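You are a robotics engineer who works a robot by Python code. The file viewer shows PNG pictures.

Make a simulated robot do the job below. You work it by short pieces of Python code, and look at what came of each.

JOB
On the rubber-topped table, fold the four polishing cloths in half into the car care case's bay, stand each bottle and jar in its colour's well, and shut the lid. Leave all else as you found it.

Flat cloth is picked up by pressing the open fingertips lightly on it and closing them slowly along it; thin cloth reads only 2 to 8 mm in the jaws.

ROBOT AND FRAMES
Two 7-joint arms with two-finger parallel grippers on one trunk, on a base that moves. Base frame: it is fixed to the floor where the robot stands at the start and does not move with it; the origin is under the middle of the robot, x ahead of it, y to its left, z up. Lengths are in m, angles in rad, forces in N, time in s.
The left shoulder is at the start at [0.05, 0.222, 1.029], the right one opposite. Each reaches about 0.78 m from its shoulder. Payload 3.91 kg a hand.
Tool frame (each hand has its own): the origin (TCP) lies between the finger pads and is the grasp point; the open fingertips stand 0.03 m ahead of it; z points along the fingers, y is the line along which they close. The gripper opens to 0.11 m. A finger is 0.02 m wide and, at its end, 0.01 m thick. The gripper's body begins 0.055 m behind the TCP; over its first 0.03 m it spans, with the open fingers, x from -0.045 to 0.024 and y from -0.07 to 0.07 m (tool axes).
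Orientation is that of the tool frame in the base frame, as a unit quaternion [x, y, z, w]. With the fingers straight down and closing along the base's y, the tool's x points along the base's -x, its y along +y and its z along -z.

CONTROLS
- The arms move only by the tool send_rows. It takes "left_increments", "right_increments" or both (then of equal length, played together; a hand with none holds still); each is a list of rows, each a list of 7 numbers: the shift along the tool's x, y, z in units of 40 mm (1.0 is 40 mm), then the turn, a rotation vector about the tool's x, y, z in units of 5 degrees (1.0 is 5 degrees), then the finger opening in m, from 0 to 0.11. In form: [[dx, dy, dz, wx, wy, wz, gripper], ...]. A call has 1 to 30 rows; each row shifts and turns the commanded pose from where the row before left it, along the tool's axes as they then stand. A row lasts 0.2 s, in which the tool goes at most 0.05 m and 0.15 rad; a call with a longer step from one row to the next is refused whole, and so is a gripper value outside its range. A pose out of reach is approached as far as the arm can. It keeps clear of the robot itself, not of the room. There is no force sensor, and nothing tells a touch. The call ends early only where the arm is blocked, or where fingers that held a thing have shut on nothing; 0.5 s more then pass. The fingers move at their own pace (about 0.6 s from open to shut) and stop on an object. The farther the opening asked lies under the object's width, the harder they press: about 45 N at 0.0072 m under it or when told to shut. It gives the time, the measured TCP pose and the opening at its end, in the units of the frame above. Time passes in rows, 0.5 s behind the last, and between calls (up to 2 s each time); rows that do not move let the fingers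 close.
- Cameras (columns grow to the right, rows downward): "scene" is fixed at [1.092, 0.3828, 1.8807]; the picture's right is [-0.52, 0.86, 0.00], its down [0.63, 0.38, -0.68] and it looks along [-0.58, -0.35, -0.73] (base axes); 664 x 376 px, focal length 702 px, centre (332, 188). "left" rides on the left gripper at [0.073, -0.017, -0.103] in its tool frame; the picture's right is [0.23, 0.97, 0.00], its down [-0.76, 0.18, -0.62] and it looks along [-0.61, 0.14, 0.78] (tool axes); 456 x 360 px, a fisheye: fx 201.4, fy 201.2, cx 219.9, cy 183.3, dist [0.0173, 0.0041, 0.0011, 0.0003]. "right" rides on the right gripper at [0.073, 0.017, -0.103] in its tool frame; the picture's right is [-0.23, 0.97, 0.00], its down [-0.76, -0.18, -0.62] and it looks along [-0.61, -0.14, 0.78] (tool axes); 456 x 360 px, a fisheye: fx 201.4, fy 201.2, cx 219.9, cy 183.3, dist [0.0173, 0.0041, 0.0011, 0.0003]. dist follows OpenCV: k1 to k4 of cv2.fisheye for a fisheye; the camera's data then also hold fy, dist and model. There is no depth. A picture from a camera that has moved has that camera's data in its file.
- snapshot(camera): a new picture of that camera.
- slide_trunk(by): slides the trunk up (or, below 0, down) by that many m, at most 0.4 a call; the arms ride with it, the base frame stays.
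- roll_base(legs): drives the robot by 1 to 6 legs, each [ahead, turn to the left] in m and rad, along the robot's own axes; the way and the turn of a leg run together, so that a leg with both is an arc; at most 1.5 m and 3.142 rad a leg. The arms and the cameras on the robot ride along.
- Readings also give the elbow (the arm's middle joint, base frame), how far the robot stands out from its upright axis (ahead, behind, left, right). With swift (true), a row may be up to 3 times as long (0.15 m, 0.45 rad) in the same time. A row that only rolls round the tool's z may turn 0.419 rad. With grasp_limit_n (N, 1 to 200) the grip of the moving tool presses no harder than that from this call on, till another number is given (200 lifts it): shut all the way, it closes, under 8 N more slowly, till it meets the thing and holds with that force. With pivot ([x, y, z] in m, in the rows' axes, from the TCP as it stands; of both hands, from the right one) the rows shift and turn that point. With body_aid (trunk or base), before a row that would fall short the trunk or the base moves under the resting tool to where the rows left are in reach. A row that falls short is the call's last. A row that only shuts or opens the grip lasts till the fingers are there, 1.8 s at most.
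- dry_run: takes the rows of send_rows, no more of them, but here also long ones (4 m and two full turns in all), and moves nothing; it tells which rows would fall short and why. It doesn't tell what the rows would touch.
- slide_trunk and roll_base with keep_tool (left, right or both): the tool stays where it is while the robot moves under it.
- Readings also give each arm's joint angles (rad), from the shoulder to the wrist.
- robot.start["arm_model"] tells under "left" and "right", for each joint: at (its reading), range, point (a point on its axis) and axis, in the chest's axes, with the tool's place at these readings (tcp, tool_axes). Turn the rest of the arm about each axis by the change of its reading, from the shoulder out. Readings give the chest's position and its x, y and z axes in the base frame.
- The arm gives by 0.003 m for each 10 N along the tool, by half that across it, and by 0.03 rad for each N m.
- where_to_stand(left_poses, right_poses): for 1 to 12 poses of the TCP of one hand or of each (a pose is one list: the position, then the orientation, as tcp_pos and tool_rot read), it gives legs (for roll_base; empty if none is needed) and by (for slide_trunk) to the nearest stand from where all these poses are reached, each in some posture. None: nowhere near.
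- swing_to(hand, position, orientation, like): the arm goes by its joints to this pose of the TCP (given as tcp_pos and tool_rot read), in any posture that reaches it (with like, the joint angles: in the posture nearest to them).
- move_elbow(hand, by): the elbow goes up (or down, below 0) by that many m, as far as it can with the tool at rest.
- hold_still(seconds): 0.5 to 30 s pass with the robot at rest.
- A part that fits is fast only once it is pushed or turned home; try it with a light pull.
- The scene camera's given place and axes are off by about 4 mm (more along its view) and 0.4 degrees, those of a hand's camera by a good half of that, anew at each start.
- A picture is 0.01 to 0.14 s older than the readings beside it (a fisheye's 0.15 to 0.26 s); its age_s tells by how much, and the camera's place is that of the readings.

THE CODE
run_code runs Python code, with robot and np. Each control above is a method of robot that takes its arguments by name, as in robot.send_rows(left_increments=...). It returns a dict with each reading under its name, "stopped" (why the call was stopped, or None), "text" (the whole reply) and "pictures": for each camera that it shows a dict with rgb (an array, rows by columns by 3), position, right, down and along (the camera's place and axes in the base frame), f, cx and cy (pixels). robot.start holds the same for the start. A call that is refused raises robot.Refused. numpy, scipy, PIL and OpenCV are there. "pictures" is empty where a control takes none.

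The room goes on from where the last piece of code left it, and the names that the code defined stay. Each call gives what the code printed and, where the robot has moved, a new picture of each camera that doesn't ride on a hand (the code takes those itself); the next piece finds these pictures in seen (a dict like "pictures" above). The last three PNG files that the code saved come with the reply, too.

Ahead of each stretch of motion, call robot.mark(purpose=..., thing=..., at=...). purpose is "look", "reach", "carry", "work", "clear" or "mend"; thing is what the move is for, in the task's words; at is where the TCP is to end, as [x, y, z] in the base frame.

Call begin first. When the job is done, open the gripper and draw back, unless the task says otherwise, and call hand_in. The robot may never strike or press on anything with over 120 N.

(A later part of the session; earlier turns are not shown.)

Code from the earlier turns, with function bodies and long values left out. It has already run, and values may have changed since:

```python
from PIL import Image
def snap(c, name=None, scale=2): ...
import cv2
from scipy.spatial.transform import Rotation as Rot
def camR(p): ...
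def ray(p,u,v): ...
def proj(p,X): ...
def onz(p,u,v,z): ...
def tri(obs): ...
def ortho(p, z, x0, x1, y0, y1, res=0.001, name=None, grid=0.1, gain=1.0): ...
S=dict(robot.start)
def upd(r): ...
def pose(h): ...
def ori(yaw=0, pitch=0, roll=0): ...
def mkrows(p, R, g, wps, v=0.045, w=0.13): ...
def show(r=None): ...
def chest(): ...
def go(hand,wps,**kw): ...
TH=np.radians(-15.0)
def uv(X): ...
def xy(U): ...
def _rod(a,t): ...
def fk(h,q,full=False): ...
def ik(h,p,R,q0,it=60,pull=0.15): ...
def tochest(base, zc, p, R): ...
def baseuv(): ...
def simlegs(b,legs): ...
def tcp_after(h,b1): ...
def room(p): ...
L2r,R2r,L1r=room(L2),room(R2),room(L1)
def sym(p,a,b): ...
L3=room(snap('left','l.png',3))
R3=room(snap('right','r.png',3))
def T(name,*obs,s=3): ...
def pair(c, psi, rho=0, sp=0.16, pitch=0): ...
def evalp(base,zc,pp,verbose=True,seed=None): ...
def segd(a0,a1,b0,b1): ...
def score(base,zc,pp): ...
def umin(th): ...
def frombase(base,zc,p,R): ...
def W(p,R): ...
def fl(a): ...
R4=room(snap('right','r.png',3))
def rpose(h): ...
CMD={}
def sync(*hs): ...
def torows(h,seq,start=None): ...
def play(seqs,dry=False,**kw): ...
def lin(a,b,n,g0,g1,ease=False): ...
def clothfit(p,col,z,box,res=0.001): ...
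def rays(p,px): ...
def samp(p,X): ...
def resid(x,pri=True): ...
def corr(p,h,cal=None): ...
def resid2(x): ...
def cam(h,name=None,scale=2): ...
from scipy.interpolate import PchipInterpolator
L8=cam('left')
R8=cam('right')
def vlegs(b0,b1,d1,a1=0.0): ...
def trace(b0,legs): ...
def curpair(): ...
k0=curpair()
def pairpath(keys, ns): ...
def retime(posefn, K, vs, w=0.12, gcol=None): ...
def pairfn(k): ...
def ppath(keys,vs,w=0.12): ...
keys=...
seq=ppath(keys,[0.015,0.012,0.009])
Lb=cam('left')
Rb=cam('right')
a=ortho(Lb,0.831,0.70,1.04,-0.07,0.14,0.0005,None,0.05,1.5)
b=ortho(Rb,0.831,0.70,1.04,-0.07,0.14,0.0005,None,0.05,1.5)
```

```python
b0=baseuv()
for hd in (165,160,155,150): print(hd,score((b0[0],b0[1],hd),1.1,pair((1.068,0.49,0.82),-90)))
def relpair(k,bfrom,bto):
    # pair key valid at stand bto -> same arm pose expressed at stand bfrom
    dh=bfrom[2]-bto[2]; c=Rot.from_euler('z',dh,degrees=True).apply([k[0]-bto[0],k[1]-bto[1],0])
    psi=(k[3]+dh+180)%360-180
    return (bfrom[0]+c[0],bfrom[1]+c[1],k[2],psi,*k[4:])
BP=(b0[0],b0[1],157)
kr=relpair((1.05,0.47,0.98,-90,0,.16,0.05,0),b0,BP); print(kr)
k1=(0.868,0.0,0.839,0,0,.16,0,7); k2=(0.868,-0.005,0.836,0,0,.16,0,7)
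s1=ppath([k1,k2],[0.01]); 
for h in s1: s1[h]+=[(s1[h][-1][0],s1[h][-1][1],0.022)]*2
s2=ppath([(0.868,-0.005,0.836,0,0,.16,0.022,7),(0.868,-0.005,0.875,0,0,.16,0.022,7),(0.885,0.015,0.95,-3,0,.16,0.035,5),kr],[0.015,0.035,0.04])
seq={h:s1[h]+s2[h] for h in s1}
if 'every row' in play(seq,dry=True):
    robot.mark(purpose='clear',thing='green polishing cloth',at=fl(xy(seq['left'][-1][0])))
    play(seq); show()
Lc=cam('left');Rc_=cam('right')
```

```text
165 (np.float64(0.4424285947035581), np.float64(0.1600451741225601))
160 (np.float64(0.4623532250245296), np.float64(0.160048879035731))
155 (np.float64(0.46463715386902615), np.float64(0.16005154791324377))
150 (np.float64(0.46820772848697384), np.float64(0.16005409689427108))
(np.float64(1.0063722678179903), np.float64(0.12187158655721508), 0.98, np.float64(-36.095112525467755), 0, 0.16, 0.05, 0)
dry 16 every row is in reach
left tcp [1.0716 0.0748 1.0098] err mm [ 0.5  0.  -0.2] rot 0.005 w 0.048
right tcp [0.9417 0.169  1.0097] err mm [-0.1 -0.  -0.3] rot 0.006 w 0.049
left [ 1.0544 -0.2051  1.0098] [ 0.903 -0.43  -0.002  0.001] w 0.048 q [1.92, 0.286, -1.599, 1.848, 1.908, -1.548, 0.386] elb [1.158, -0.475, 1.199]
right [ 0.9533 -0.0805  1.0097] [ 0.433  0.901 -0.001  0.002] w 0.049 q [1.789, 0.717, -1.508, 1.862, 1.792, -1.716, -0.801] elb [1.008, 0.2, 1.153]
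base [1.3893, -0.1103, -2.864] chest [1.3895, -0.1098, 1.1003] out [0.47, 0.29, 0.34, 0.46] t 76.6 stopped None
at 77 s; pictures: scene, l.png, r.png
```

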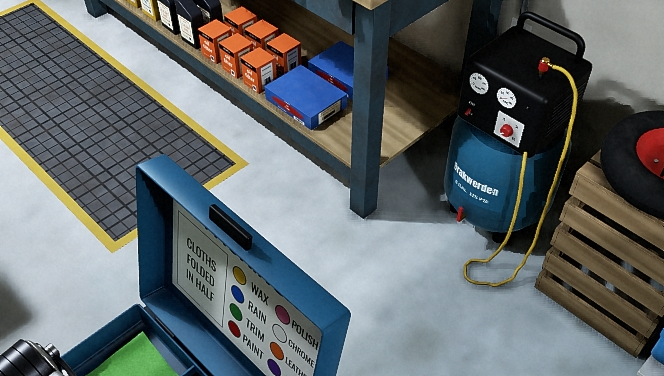

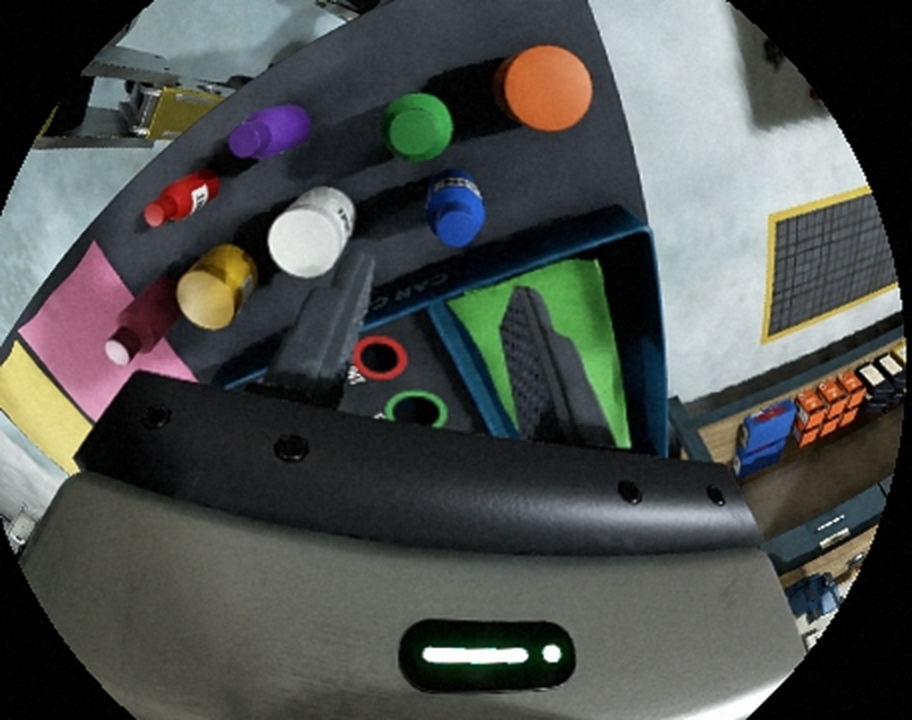

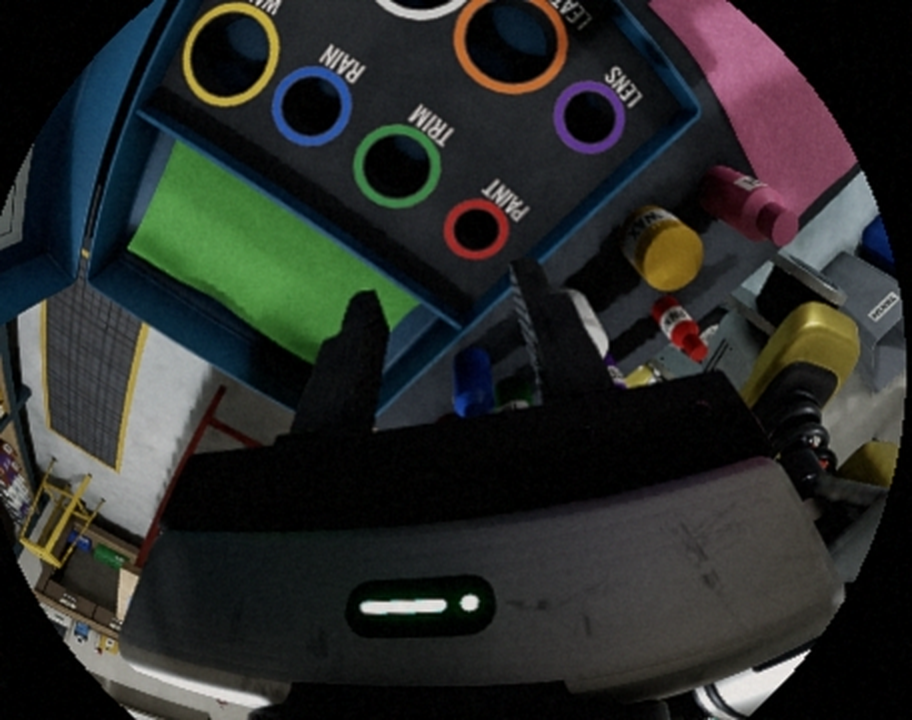

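```python
a=ortho(Lc,0.831,0.70,1.04,-0.07,0.14,0.0005,None,0.05,1.5);b=ortho(Rc_,0.831,0.70,1.04,-0.07,0.14,0.0005,None,0.05,1.5);c=ortho(room(seen['scene']),0.831,0.70,1.04,-0.07,0.14,0.0005,None,0.05,1.5)
Image.fromarray(np.hstack([a,b,c])).save('o1.png')
def baseuv():
    x,y,h=S['robot x, y, heading']; U=uv([x,y,0]); return np.array([U[0],U[1],np.degrees(h-TH)%360])
b0=baseuv(); legs=[[0.0,float(np.radians(157-b0[2]))]]; trace(b0,legs)
robot.mark(purpose='reach',thing='pink polishing cloth',at=tcp_after('left',simlegs(b0,legs)))
r=upd(robot.roll_base(legs=legs)); show(); print(baseuv()); sync(); print(curpair())
Ld=cam('left');Rd=cam('right')
for p in (Ld,Rd): clothfit(p,167,0.8222,(0.92,1.22,0.35,0.63))
```

```text
legs [(0.0, np.float64(-53.9))] hip clear 0.060 wheel dist 0.618 leg dist 0.363 0.643
left [1.111  0.1008 1.0098] [-0.614  0.79   0.002  0.   ] w 0.048 q [1.918, 0.284, -1.597, 1.845, 1.906, -1.548, 0.377] elb [0.958, -0.144, 1.199]
right [1.1497 0.2565 1.0101] [ 0.789  0.615 -0.001  0.002] w 0.049 q [1.789, 0.717, -1.508, 1.859, 1.792, -1.719, -0.805] elb [1.406, 0.381, 1.153]
base [1.3916, -0.1083, 2.497] chest [1.3894, -0.1099, 1.1002] out [0.47, 0.29, 0.34, 0.46] t 79.5 stopped None
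[  1.3722   0.2556 158.0676]
(np.float64(1.0455782197237424), np.float64(0.4650948876927033), np.float64(0.9799502697555796), np.float64(-89.01251102288296), 0, np.float64(0.16024216876433756), 0.05)
centre 1.0557 0.4860 size [0.2353 0.2453] area side 0.2151
centre 1.0618 0.5064 size [0.2353 0.2313] area side 0.2233
at 79 s; pictures: scene, o1.png, l.png, r.png
```

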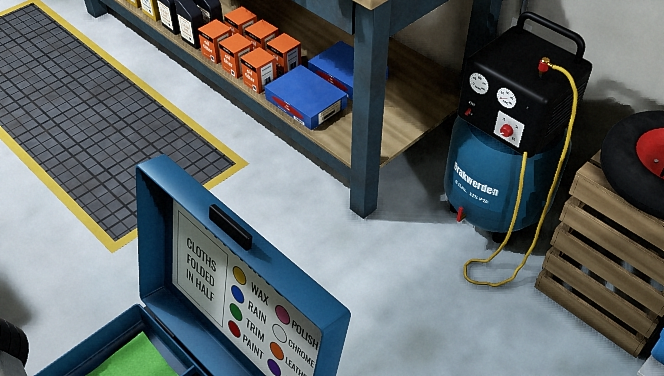

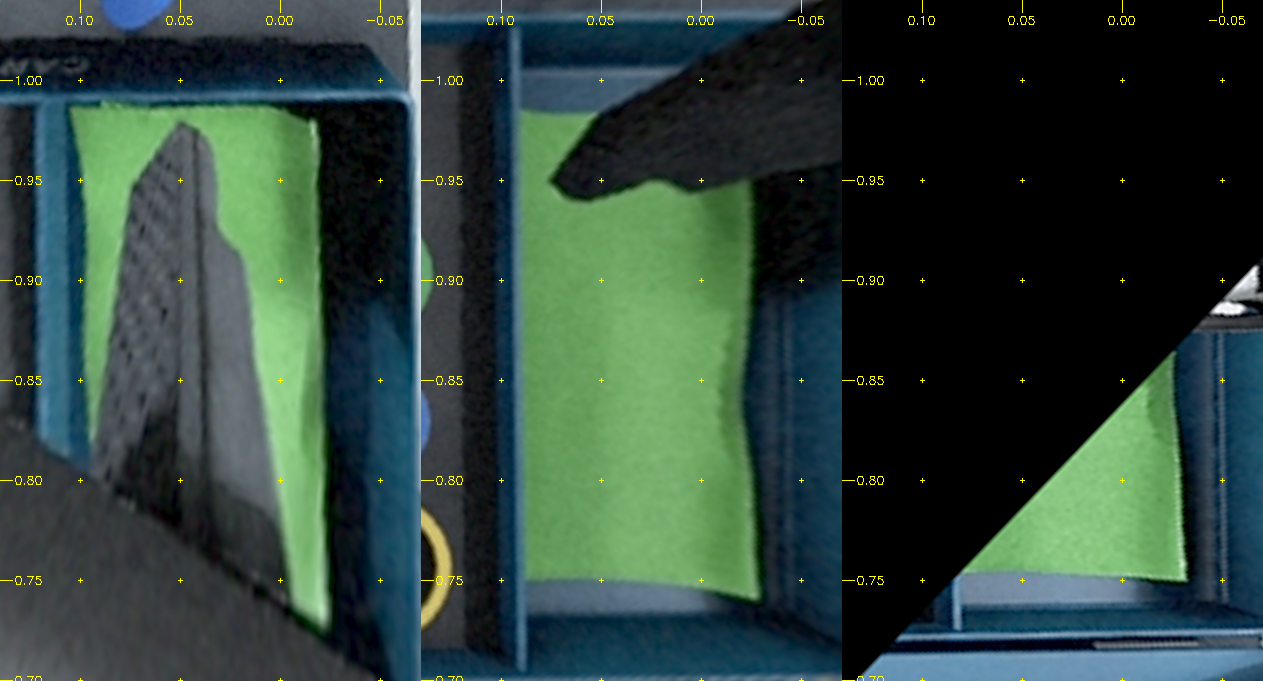

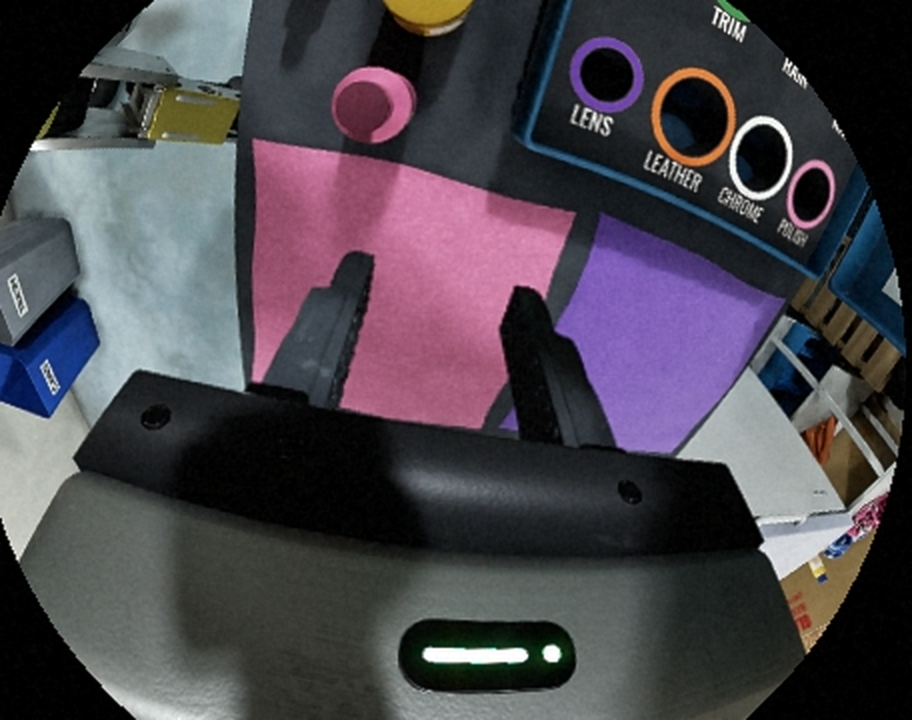

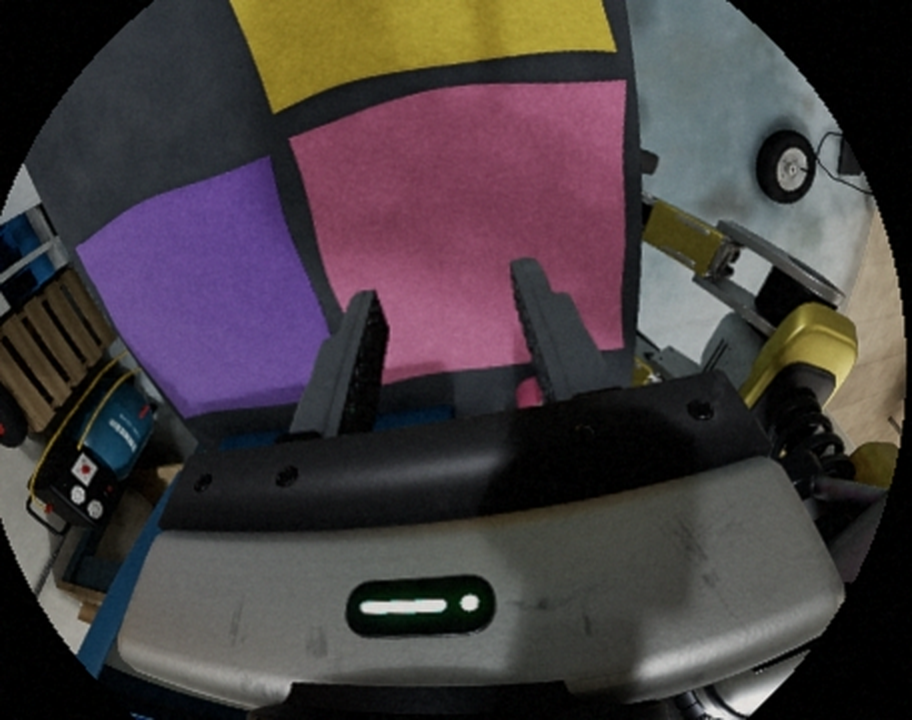

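```python
ZC=0.8222
def edges(ps,c,hue):
    res={}
    for ei,n in enumerate([(1,0),(-1,0),(0,1),(0,-1)]):
        n=np.array([*n,0.]); t=np.array([abs(n[1]),abs(n[0]),0]); pts=[]
        for p in ps:
            for s in np.linspace(-0.11,0.11,23):
                ds=np.arange(0.100,0.140,0.0005); X=np.array([*c,ZC])+s*t+ds[:,None]*n
                col,px=samp(p,X)
                if (px<4).any() or (px[:,0]>451).any() or (px[:,1]>355).any() or np.hypot(*(px-[220,183]).T).max()>218: continue
                ins=col[:10].mean(0); hsv=cv2.cvtColor(np.uint8([[ins]]),cv2.COLOR_RGB2HSV)[0,0].astype(int)
                if abs((hsv[0]-hue+90)%180-90)>10 or hsv[1]<60 or hsv[2]<80: continue
                ch=col.max(1)-col.min(1); hi=ch[:10].mean(); k=np.nonzero(ch<0.55*hi)[0]
                if len(k)==0 or k[0]<20: continue
                pts.append((s,ds[k[0]]))
        pts=np.array(pts); m=np.abs(pts[:,1]-np.median(pts[:,1]))<0.007; pts=pts[m]
        bins=[np.median(pts[(pts[:,0]>=a)&(pts[:,0]<a+0.046),1]) for a in np.linspace(-.115,.069,5) if ((pts[:,0]>=a)&(pts[:,0]<a+0.046)).any()]
        res[ei]=(np.mean(bins),np.polyfit(pts[:,0],pts[:,1],1)[0],len(pts))
    cu=c[0]+(res[0][0]-res[1][0])/2; cv_=c[1]+(res[2][0]-res[3][0])/2
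    print('centre %.4f %.4f'%(cu,cv_),'size %.4f %.4f'%(res[0][0]+res[1][0],res[2][0]+res[3][0]),'du/dv deg %.2f'%np.degrees((res[0][1]-res[1][1])/2),[r[2] for r in res.values()])
    return cu,cv_,np.degrees((res[0][1]-res[1][1])/2)
cp=edges([Ld,Rd],(1.065,0.492),167)
edges([corr(R3,'right')],(1.065,0.492),167)
print('purple',edges([Ld,Rd,corr(L3,'left'),corr(L1r,'left')],(0.806,0.49),134))
print('yellow',edges([corr(R4,'right'),L8,R8],(1.064,0.755),26))
```

```text
centre 1.0622 0.4959 size 0.2383 0.2394 du/dv deg 0.51 [43, 27, 37, 39]
centre 1.0636 0.4964 size 0.2373 0.2391 du/dv deg 0.79 [23, 11, 17, 23]
centre 0.8022 0.4931 size 0.2396 0.2395 du/dv deg 0.38 [50, 92, 67, 78]
purple (np.float64(0.8021750000000001), np.float64(0.4931), np.float64(0.3765305379053562))
centre 1.0595 0.7566 size 0.2384 0.2386 du/dv deg 0.99 [60, 69, 67, 67]
yellow (np.float64(1.05955), np.float64(0.756575), np.float64(0.9900081211724548))
at 79 s; pictures: none, as the robot has not moved
```

```python
def cat(*ss): return {h:sum((s[h] for s in ss),[]) for h in ss[0]}
def pinch(name,cu,cv_,rot,upkeys):
    psi=-90-rot; k0=curpair()
    s1=ppath([k0,(cu,cv_,0.88,psi,0,.16,.05),(cu,cv_,0.83,psi,0,.16,.05),(cu,cv_,0.819,psi,0,.16,.05)],[0.04,0.028,0.006])
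    s2={h:[(s1[h][-1][0],s1[h][-1][1],g) for g in [0.05,0.045,0.04,0.035,0.03,0.025,0.02,0.014,0.0,0.0]] for h in s1}
    if 'every row' not in play(s1,dry=True): return False
    robot.mark(purpose='reach',thing=name,at=fl(xy(s1['left'][-1][0])))
    r=play(cat(s1,s2))
    if r['stopped'] or min(S['left_width'],S['right_width'])<0.001: print('no grip?'); return False
    s3=ppath([(cu,cv_,0.819,psi,0,.16,0),(cu,cv_,0.86,psi,0,.16,0),(cu,cv_,0.935,psi,0,.16,0)]+upkeys,[0.016,0.028]+[0.035]*len(upkeys))
    if 'every row' not in play(s3,dry=True): return False
    robot.mark(purpose='work',thing=name,at=fl(xy(s3['left'][-1][0])))
    play(s3); return True
b0=baseuv(); PB=(b0[0],b0[1],212)
OVER=(0.90,0.15,1.035,-10,0,.16,0,0)
ku=relpair(OVER,b0,PB); print(ku)
ok=pinch('pink polishing cloth',1.0625,0.496,0.5,[(1.03,0.505,1.02,-80,0,.16,0),(0.97,0.52,1.045,-68,0,.16,0)]); show()
Le=cam('left');Re=cam('right')
```

```text
(np.float64(1.008873779181698), np.float64(0.5751142571818308), 1.035, np.float64(-63.93243855583344), 0, 0.16, 0, 0)
dry 8 every row is in reach
left tcp [1.0621 0.4167 0.8514] err mm [0.3 0.7 2.4] rot 0.006 w 0.002
right tcp [1.0631 0.5756 0.8516] err mm [-0.1 -0.4  2.6] rot 0.009 w 0.002
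dry 12 every row is in reach
left tcp [1.0004 0.4458 1.075 ] err mm [ 0.4 -0.   0. ] rot 0.007 w 0.002
right tcp [0.9403 0.5941 1.0751] err mm [ 0.2 -0.1  0.1] rot 0.006 w 0.002
left [1.0817 0.1717 1.075 ] [ 0.747 -0.665 -0.001 -0.001] w 0.002 q [1.993, 0.096, -1.567, 1.374, 1.976, -1.688, 0.496] elb [0.994, -0.101, 1.222]
right [1.062  0.3305 1.0751] [0.664 0.748 0.001 0.002] w 0.002 q [1.847, 0.443, -1.464, 1.176, 1.723, -1.874, -1.564] elb [1.336, 0.346, 1.177]
base [1.3916, -0.1083, 2.497] chest [1.3895, -0.1098, 1.1] out [0.59, 0.29, 0.29, 0.4] t 87.4 stopped None
at 88 s; pictures: scene, l.png, r.png
```

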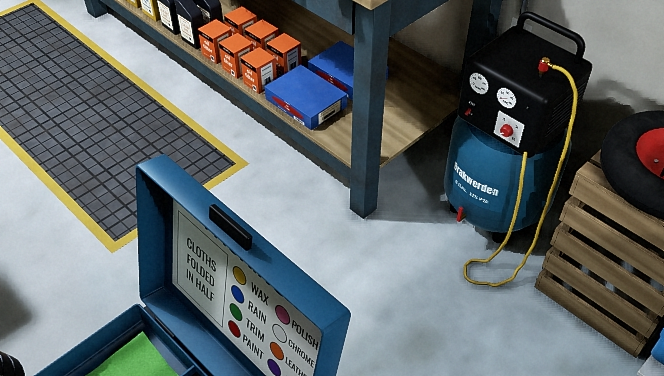

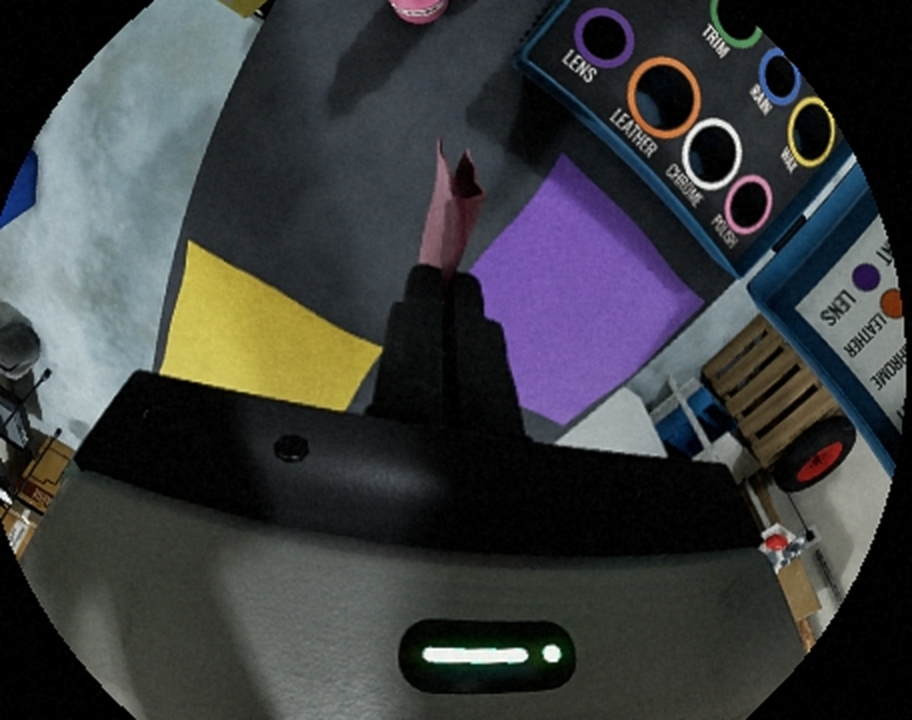

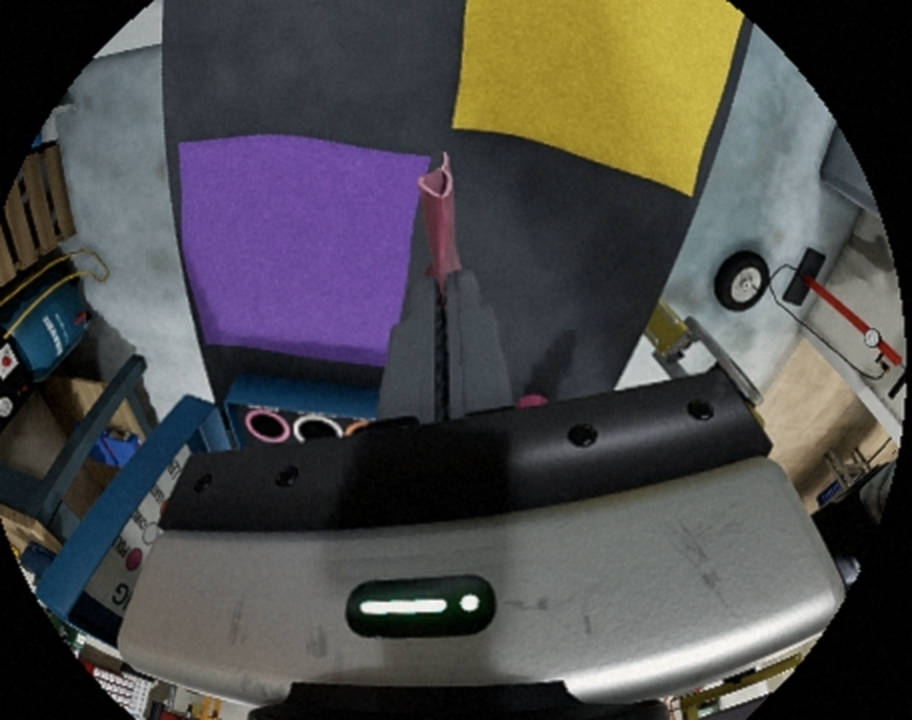

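```python
def roll(legs,purpose,thing):
    b0=baseuv(); trace(b0,legs)
    robot.mark(purpose=purpose,thing=thing,at=tcp_after('left',simlegs(b0,legs)))
    r=upd(robot.roll_base(legs=legs)); sync(); print('base',baseuv(),r['stopped'],np.round(curpair(),3)); return r
def lay(name,dz,pitch=7,uc=0.868):
    k0=curpair()
    keys=[k0,(uc+0.018,0.15,0.995,-4,0,.16,0,4),(uc+.001,0.136,0.955,0,0,.16,0,pitch),(uc,0.09,0.928,0,0,.16,0,pitch),(uc,0.05,0.888+dz/2,0,0,.16,0,pitch),(uc,0.02,0.857+dz*.8,0,0,.16,0,pitch),(uc,-0.006,0.837+dz,0,0,.16,0,pitch)]
    seq=ppath(keys,[0.032,0.02,0.018,0.016,0.013,0.01])
    if 'every row' not in play(seq,dry=True): return None
    robot.mark(purpose='carry',thing=name,at=fl(xy(seq['left'][-1][0])))
    play(seq); return keys[-1]
b0=baseuv(); roll([[0.0,float(np.radians(213-b0[2]))]],'carry','pink polishing cloth')
kl=lay('pink polishing cloth',0.006); show()
Lb=cam('left');Rb=cam('right')
a=ortho(Lb,0.836,0.70,1.04,-0.07,0.14,0.0005,None,0.05,1.5);b=ortho(Rb,0.836,0.70,1.04,-0.07,0.14,0.0005,None,0.05,1.5)
Image.fromarray(np.hstack([a,b])).save('o1.png')
```

```text
legs [(0.0, np.float64(54.9))] hip clear 0.046 wheel dist 0.617 leg dist 0.366 0.642
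base [  1.3658   0.2547 212.9675] None [  0.923   0.079   1.045 -13.279   0.      0.16    0.   ]
dry 20 every row is in reach
left tcp [ 0.9515 -0.0066  0.8728] err mm [-0.1 -0.6  0. ] rot 0.004 w 0.002
right tcp [ 0.7926 -0.0065  0.873 ] err mm [ 0.9 -0.5  0.2] rot 0.003 w 0.002
left [ 0.9174 -0.2527  0.8728] [ 0.99  -0.131 -0.059 -0.007] w 0.002 q [1.682, 0.162, -1.861, 1.365, 1.669, -1.232, 0.606] elb [1.139, -0.456, 1.127]
right [ 0.7639 -0.2114  0.873 ] [ 0.129  0.99   0.009 -0.061] w 0.002 q [1.511, 0.024, -1.607, 0.541, 1.461, -1.447, -2.037] elb [0.994, -0.019, 1.082]
base [1.3852, -0.1075, -2.828] chest [1.3895, -0.1097, 1.0999] out [0.69, 0.29, 0.32, 0.29] t 95.9 stopped None
at 96 s; pictures: scene, l.png, r.png, o1.png
```

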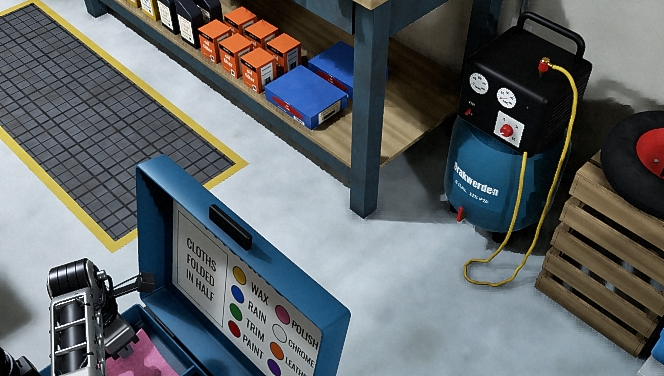

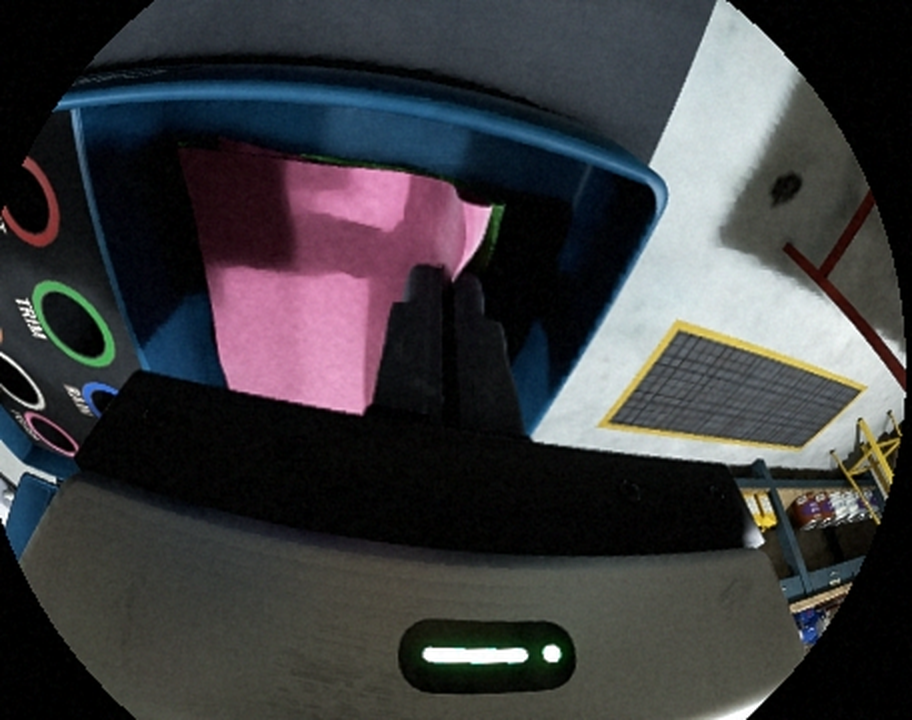

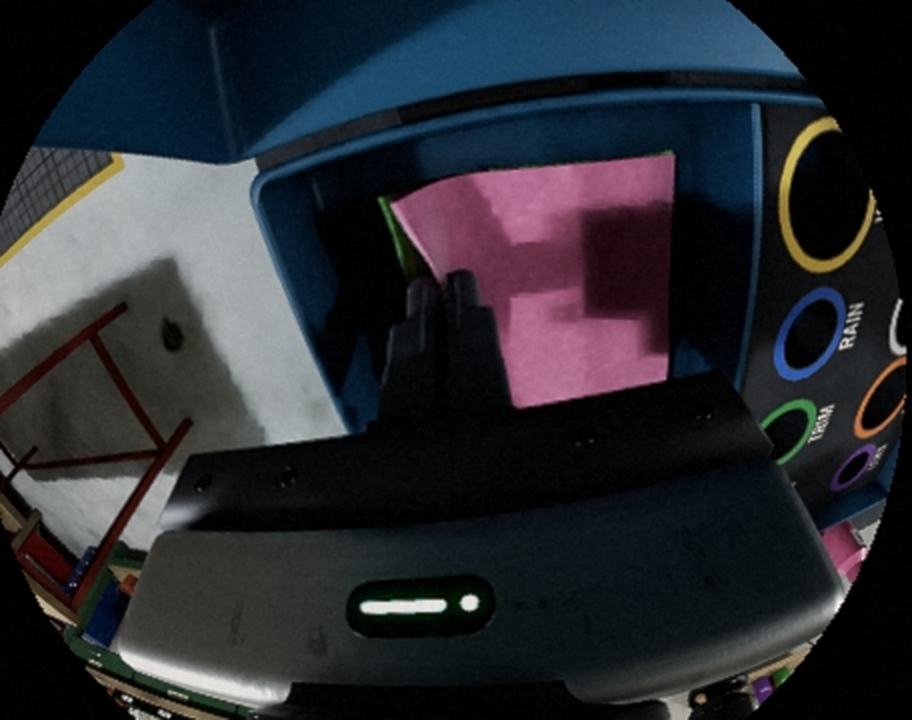

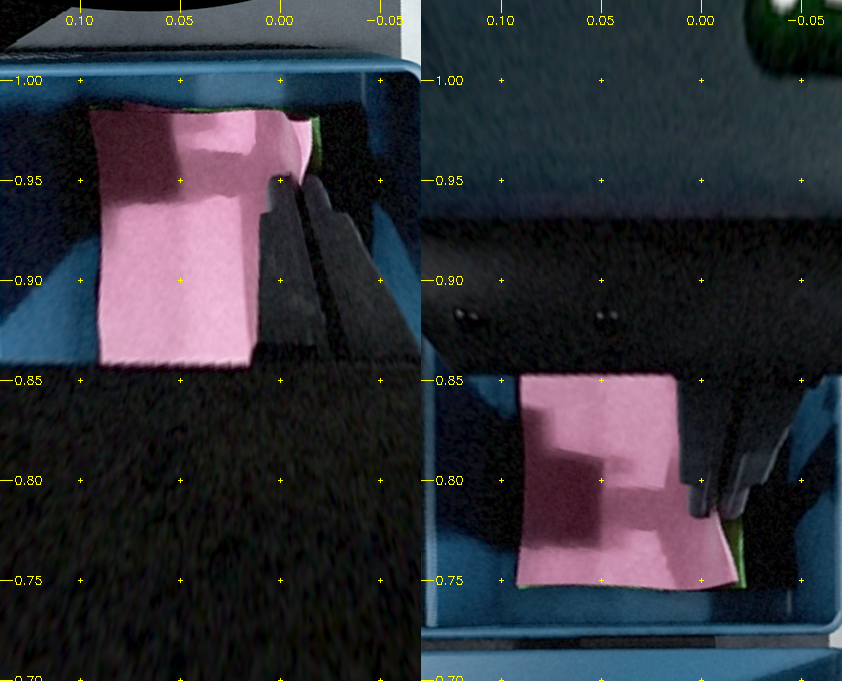

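```python
for st in [(1.372,0.36,168),(1.372,0.38,168),(1.372,0.38,171),(1.372,0.40,171),(1.372,0.42,173)]: print(st,np.round(score(st,1.1,pair((0.802,0.493,0.82),-90)),2),np.round(score(st,1.1,pair((0.805,0.493,0.94),-90)),2))
def release(name,kl,kr):
    s1={h:[(*CMD[h],0.022)]*2 for h in CMD}
    s2=ppath([(*kl[:6],0.022,kl[7]),(kl[0],kl[1],kl[2]+0.04,0,0,.16,0.022,kl[7]),(0.885,0.015,0.955,-3,0,.16,0.035,5),kr],[0.015,0.035,0.04])
    seq=cat(s1,s2)
    if 'every row' not in play(seq,dry=True): return False
    robot.mark(purpose='clear',thing=name,at=fl(xy(seq['left'][-1][0]))); play(seq); return True
BPU=(1.372,0.40,170); b0=baseuv()
kr=relpair((0.90,0.50,0.99,-90,0,.16,0.05,0),b0,BPU); print(kr)
if release('pink polishing cloth',kl,kr):
    Lc=cam('left');Rc_=cam('right')
    a=ortho(Lc,0.836,0.70,1.04,-0.07,0.14,0.0005,None,0.05,1.5);b=ortho(Rc_,0.836,0.70,1.04,-0.07,0.14,0.0005,None,0.05,1.5)
    Image.fromarray(np.hstack([a,b])).save('o1.png')
for d1,a1 in ((0.2,0),(0.2,-10),(0.22,-20),(0.25,-25)): trace(b0,vlegs(b0,BPU,d1,np.radians(a1)))
```

```text
(1.372, 0.36, 168) [0.16 0.16] [0.2  0.16]
(1.372, 0.38, 168) [0.15 0.16] [0.19 0.16]
(1.372, 0.38, 171) [0.3  0.16] [0.27 0.16]
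(1.372, 0.4, 171) [0.28 0.16] [0.27 0.16]
(1.372, 0.42, 173) [0.34 0.16] [0.27 0.16]
(np.float64(0.9522838303269077), np.float64(0.0061455356990542664), 0.99, np.float64(-47.032464462996785), 0, 0.16, 0.05, 0)
dry 15 every row is in reach
left tcp [ 1.0074 -0.0525  1.0199] err mm [ 0.6 -0.2 -0.1] rot 0.002 w 0.05
right tcp [0.8981 0.0641 1.0202] err mm [ 0.3 -0.6  0.2] rot 0.004 w 0.05
legs [(-0.2, np.float64(0.0)), (0.0, np.float64(-48.4)), (0.166, np.float64(5.4))] hip clear 0.060 wheel dist 0.452 leg dist 0.385 0.508
legs [(-0.2, np.float64(-10.0)), (0.0, np.float64(-46.7)), (0.178, np.float64(13.8))] hip clear 0.063 wheel dist 0.443 leg dist 0.384 0.508
legs [(-0.22, np.float64(-20.0)), (0.0, np.float64(-37.1)), (0.205, np.float64(14.1))] hip clear 0.067 wheel dist 0.418 leg dist 0.387 0.508
legs [(-0.25, np.float64(-25.0)), (0.0, np.float64(-27.0)), (0.234, np.float64(9.0))] hip clear 0.071 wheel dist 0.387 leg dist 0.390 0.508
at 100 s; pictures: scene, l.png, r.png, o1.png
```

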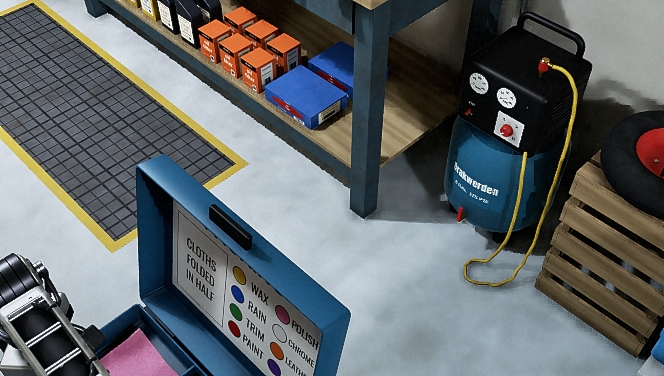

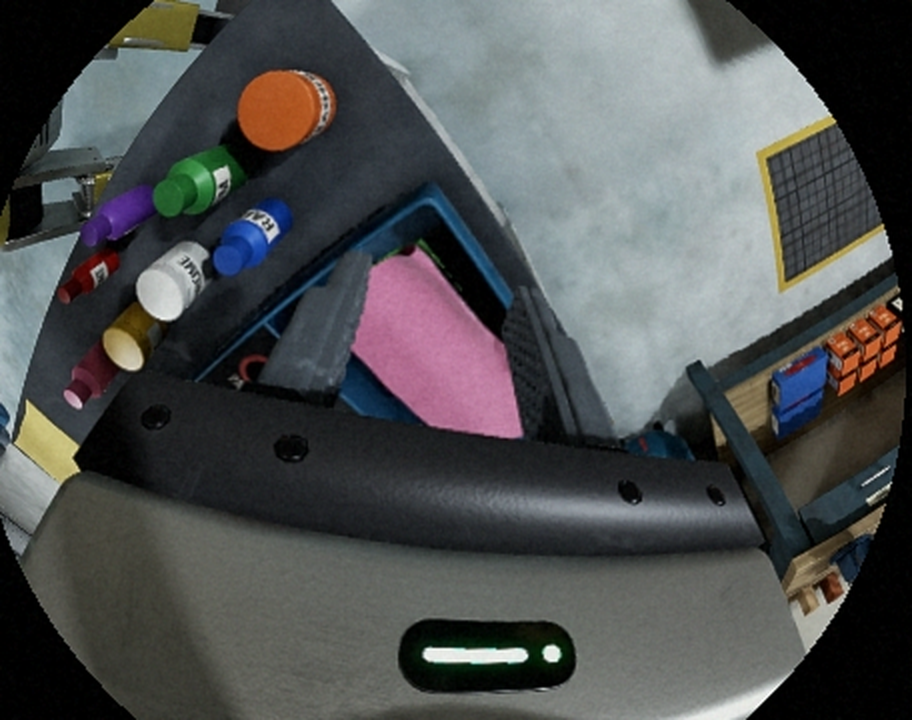

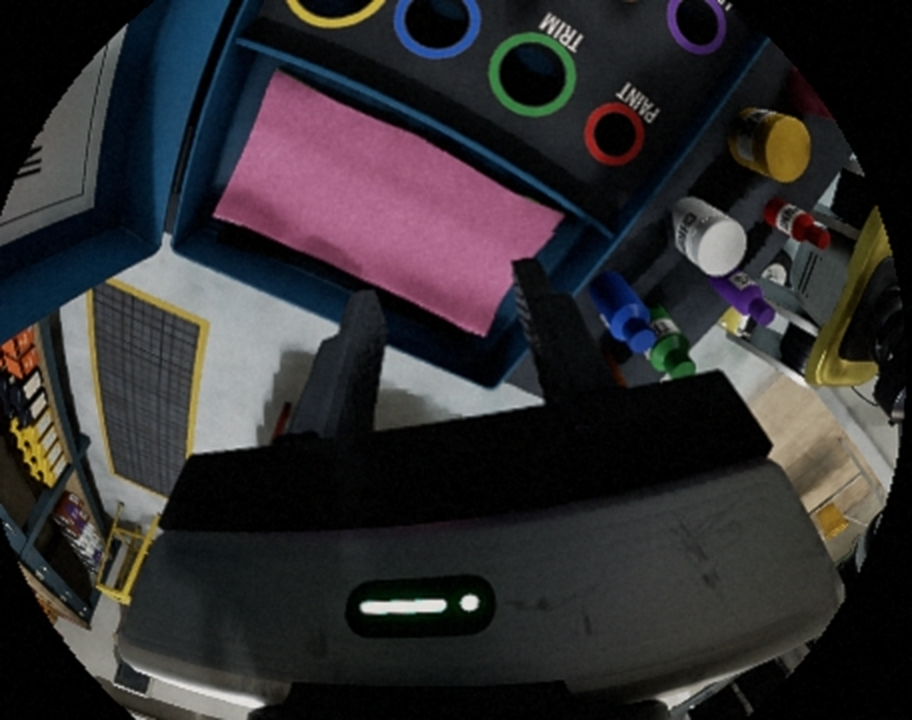

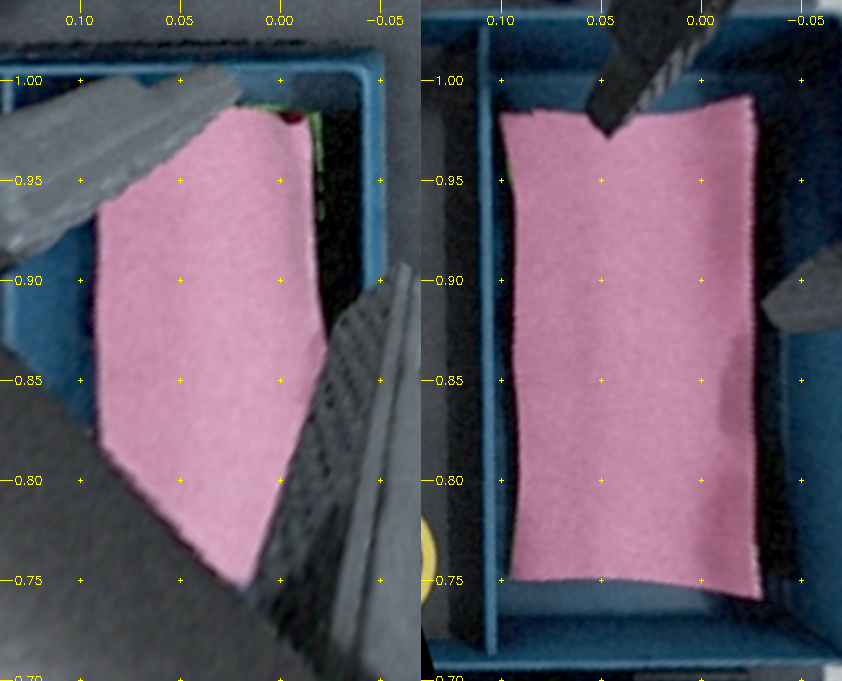

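```python
T('pink fold near corner',(Lc,413,249),(Rc_,487,336),s=2)
T('pink fold far corner',(room(seen['scene']),101*2,351*2),(Rc_,214,215),s=2)
im=Image.fromarray(Lc['rgb']).crop((160,90,280,230)).resize((840,980),Image.LANCZOS); im.save('c1.png')
legs=vlegs(baseuv(),(1.374,0.40,171),0.2,0)
roll(legs,'reach','purple polishing cloth')
Ld=cam('left');Rd=cam('right')
cp=edges([Ld,Rd],(0.802,0.493),134)
```

```text
pink fold near corner [ 0.9854 -0.0142  0.8526] [0.3 0.3]
pink fold far corner [0.8527 0.1217 1.0978] [ 6.4 63.5]
legs [(-0.2, np.float64(0.0)), (0.0, np.float64(-49.8)), (0.164, np.float64(7.8))] hip clear 0.060 wheel dist 0.452 leg dist 0.384 0.509
base [  1.3735   0.3975 171.4175] None [  0.902   0.493   0.99  -88.787   0.      0.159   0.05 ]
centre 0.8024 0.4941 size 0.2391 0.2396 du/dv deg 0.67 [46, 41, 37, 36]
at 105 s; pictures: scene, c1.png, l.png, r.png
```

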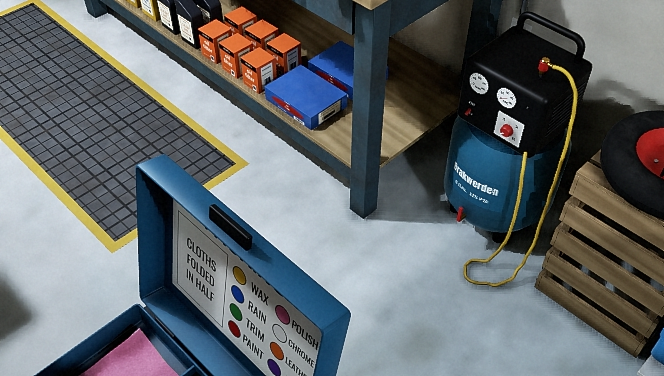

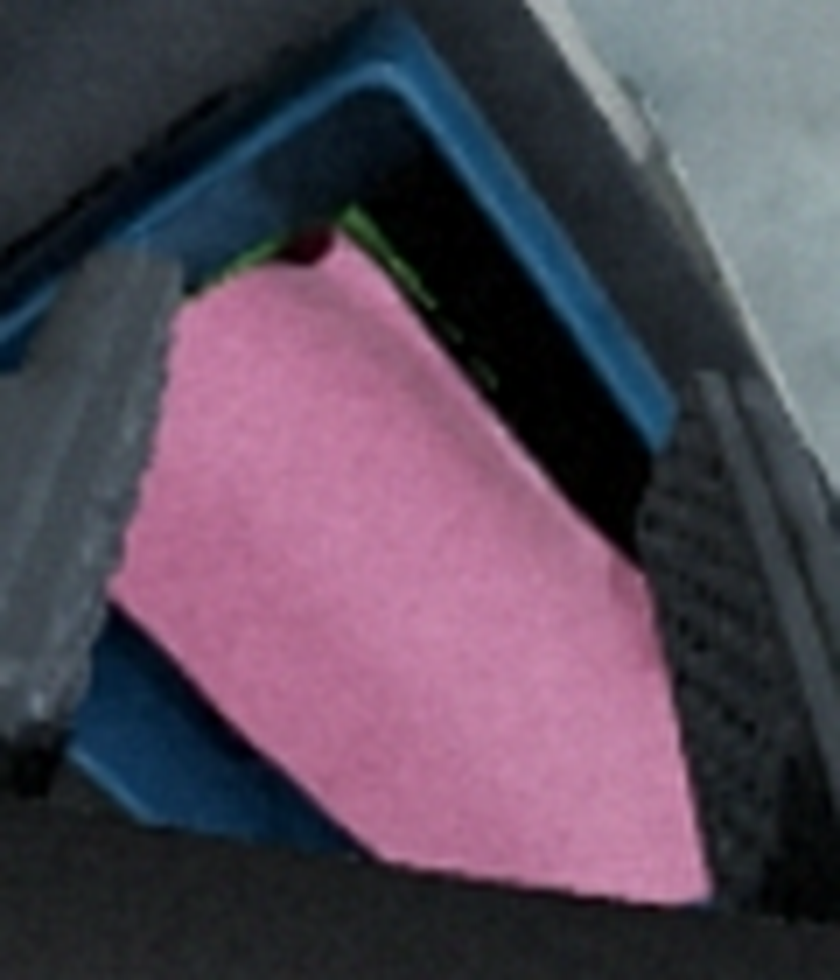

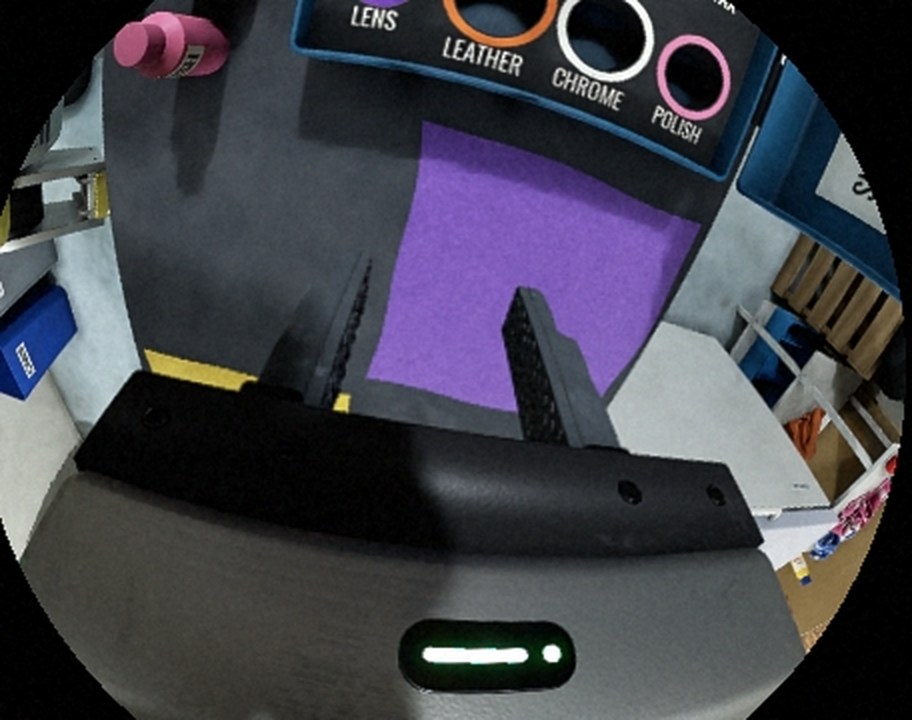

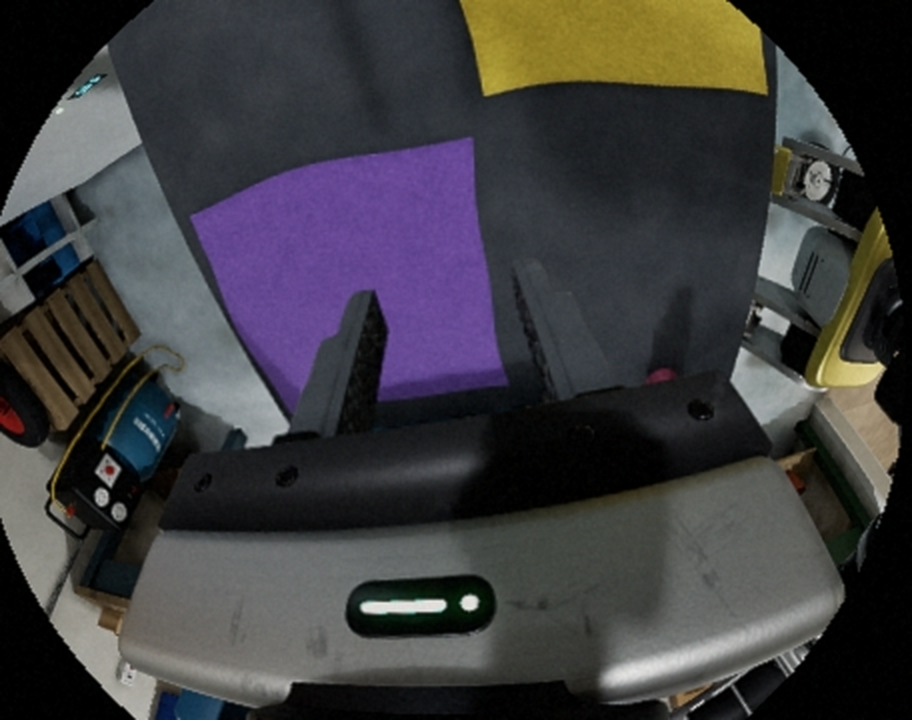

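```python
PB=(1.371,0.252,212); b0=baseuv()
layB=[(0.90,-0.01,1.035,-12,14,.16,0,4),(0.872,-0.068,0.96,0,25,.16,0,7),(0.868,-0.025,0.93,0,20,.16,0,7),(0.868,0.02,0.89,0,12,.16,0,6),(0.868,0.068,0.846,0,3,.16,0,4)]
for k in layB: print(k[:3],np.round(score(PB,1.1,pair(k[:3],k[3],k[4],k[5],k[7])),2))
print(relpair(layB[0],b0,PB))
ok=pinch('purple polishing cloth',0.8024,0.494,0.6,[(0.85,0.49,1.01,-84,0,.16,0),(0.89,0.47,1.045,-72,0,.16,0)]); show()
Le=cam('left');Re=cam('right')
```

```text
(0.9, -0.01, 1.035) [0.24 0.16]
(0.872, -0.068, 0.96) [0.26 0.14]
(0.868, -0.025, 0.93) [0.3  0.15]
(0.868, 0.02, 0.89) [0.37 0.15]
(0.868, 0.068, 0.846) [0.41 0.15]
(np.float64(0.8453587934052825), np.float64(0.504961058904644), 1.035, np.float64(-52.582521929285264), 14, 0.16, 0, 4)
dry 9 every row is in reach
left tcp [0.8015 0.4141 0.8514] err mm [-0.   0.1  2.4] rot 0.006 w 0.002
right tcp [0.803  0.5736 0.8517] err mm [-0.2 -0.4  2.7] rot 0.006 w 0.002
dry 11 every row is in reach
left tcp [0.9146 0.3938 1.0751] err mm [-0.1 -0.1  0.1] rot 0.005 w 0.002
right tcp [0.8655 0.5461 1.0755] err mm [0.3 0.  0.5] rot 0.005 w 0.002
left [0.9854 0.1437 1.0751] [ 0.725 -0.689  0.002 -0.001] w 0.002 q [1.983, 0.394, -1.611, 1.459, 1.943, -1.73, -0.017] elb [1.023, -0.137, 1.213]
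right [0.9774 0.3035 1.0755] [ 0.69   0.724  0.001 -0.001] w 0.002 q [1.845, 0.206, -1.457, 1.03, 1.719, -1.852, -1.175] elb [1.235, 0.404, 1.183]
base [1.4291, 0.0287, 2.73] chest [1.4338, 0.0286, 1.1006] out [0.59, 0.29, 0.38, 0.33] t 113.2 stopped None
at 114 s; pictures: scene, l.png, r.png
```

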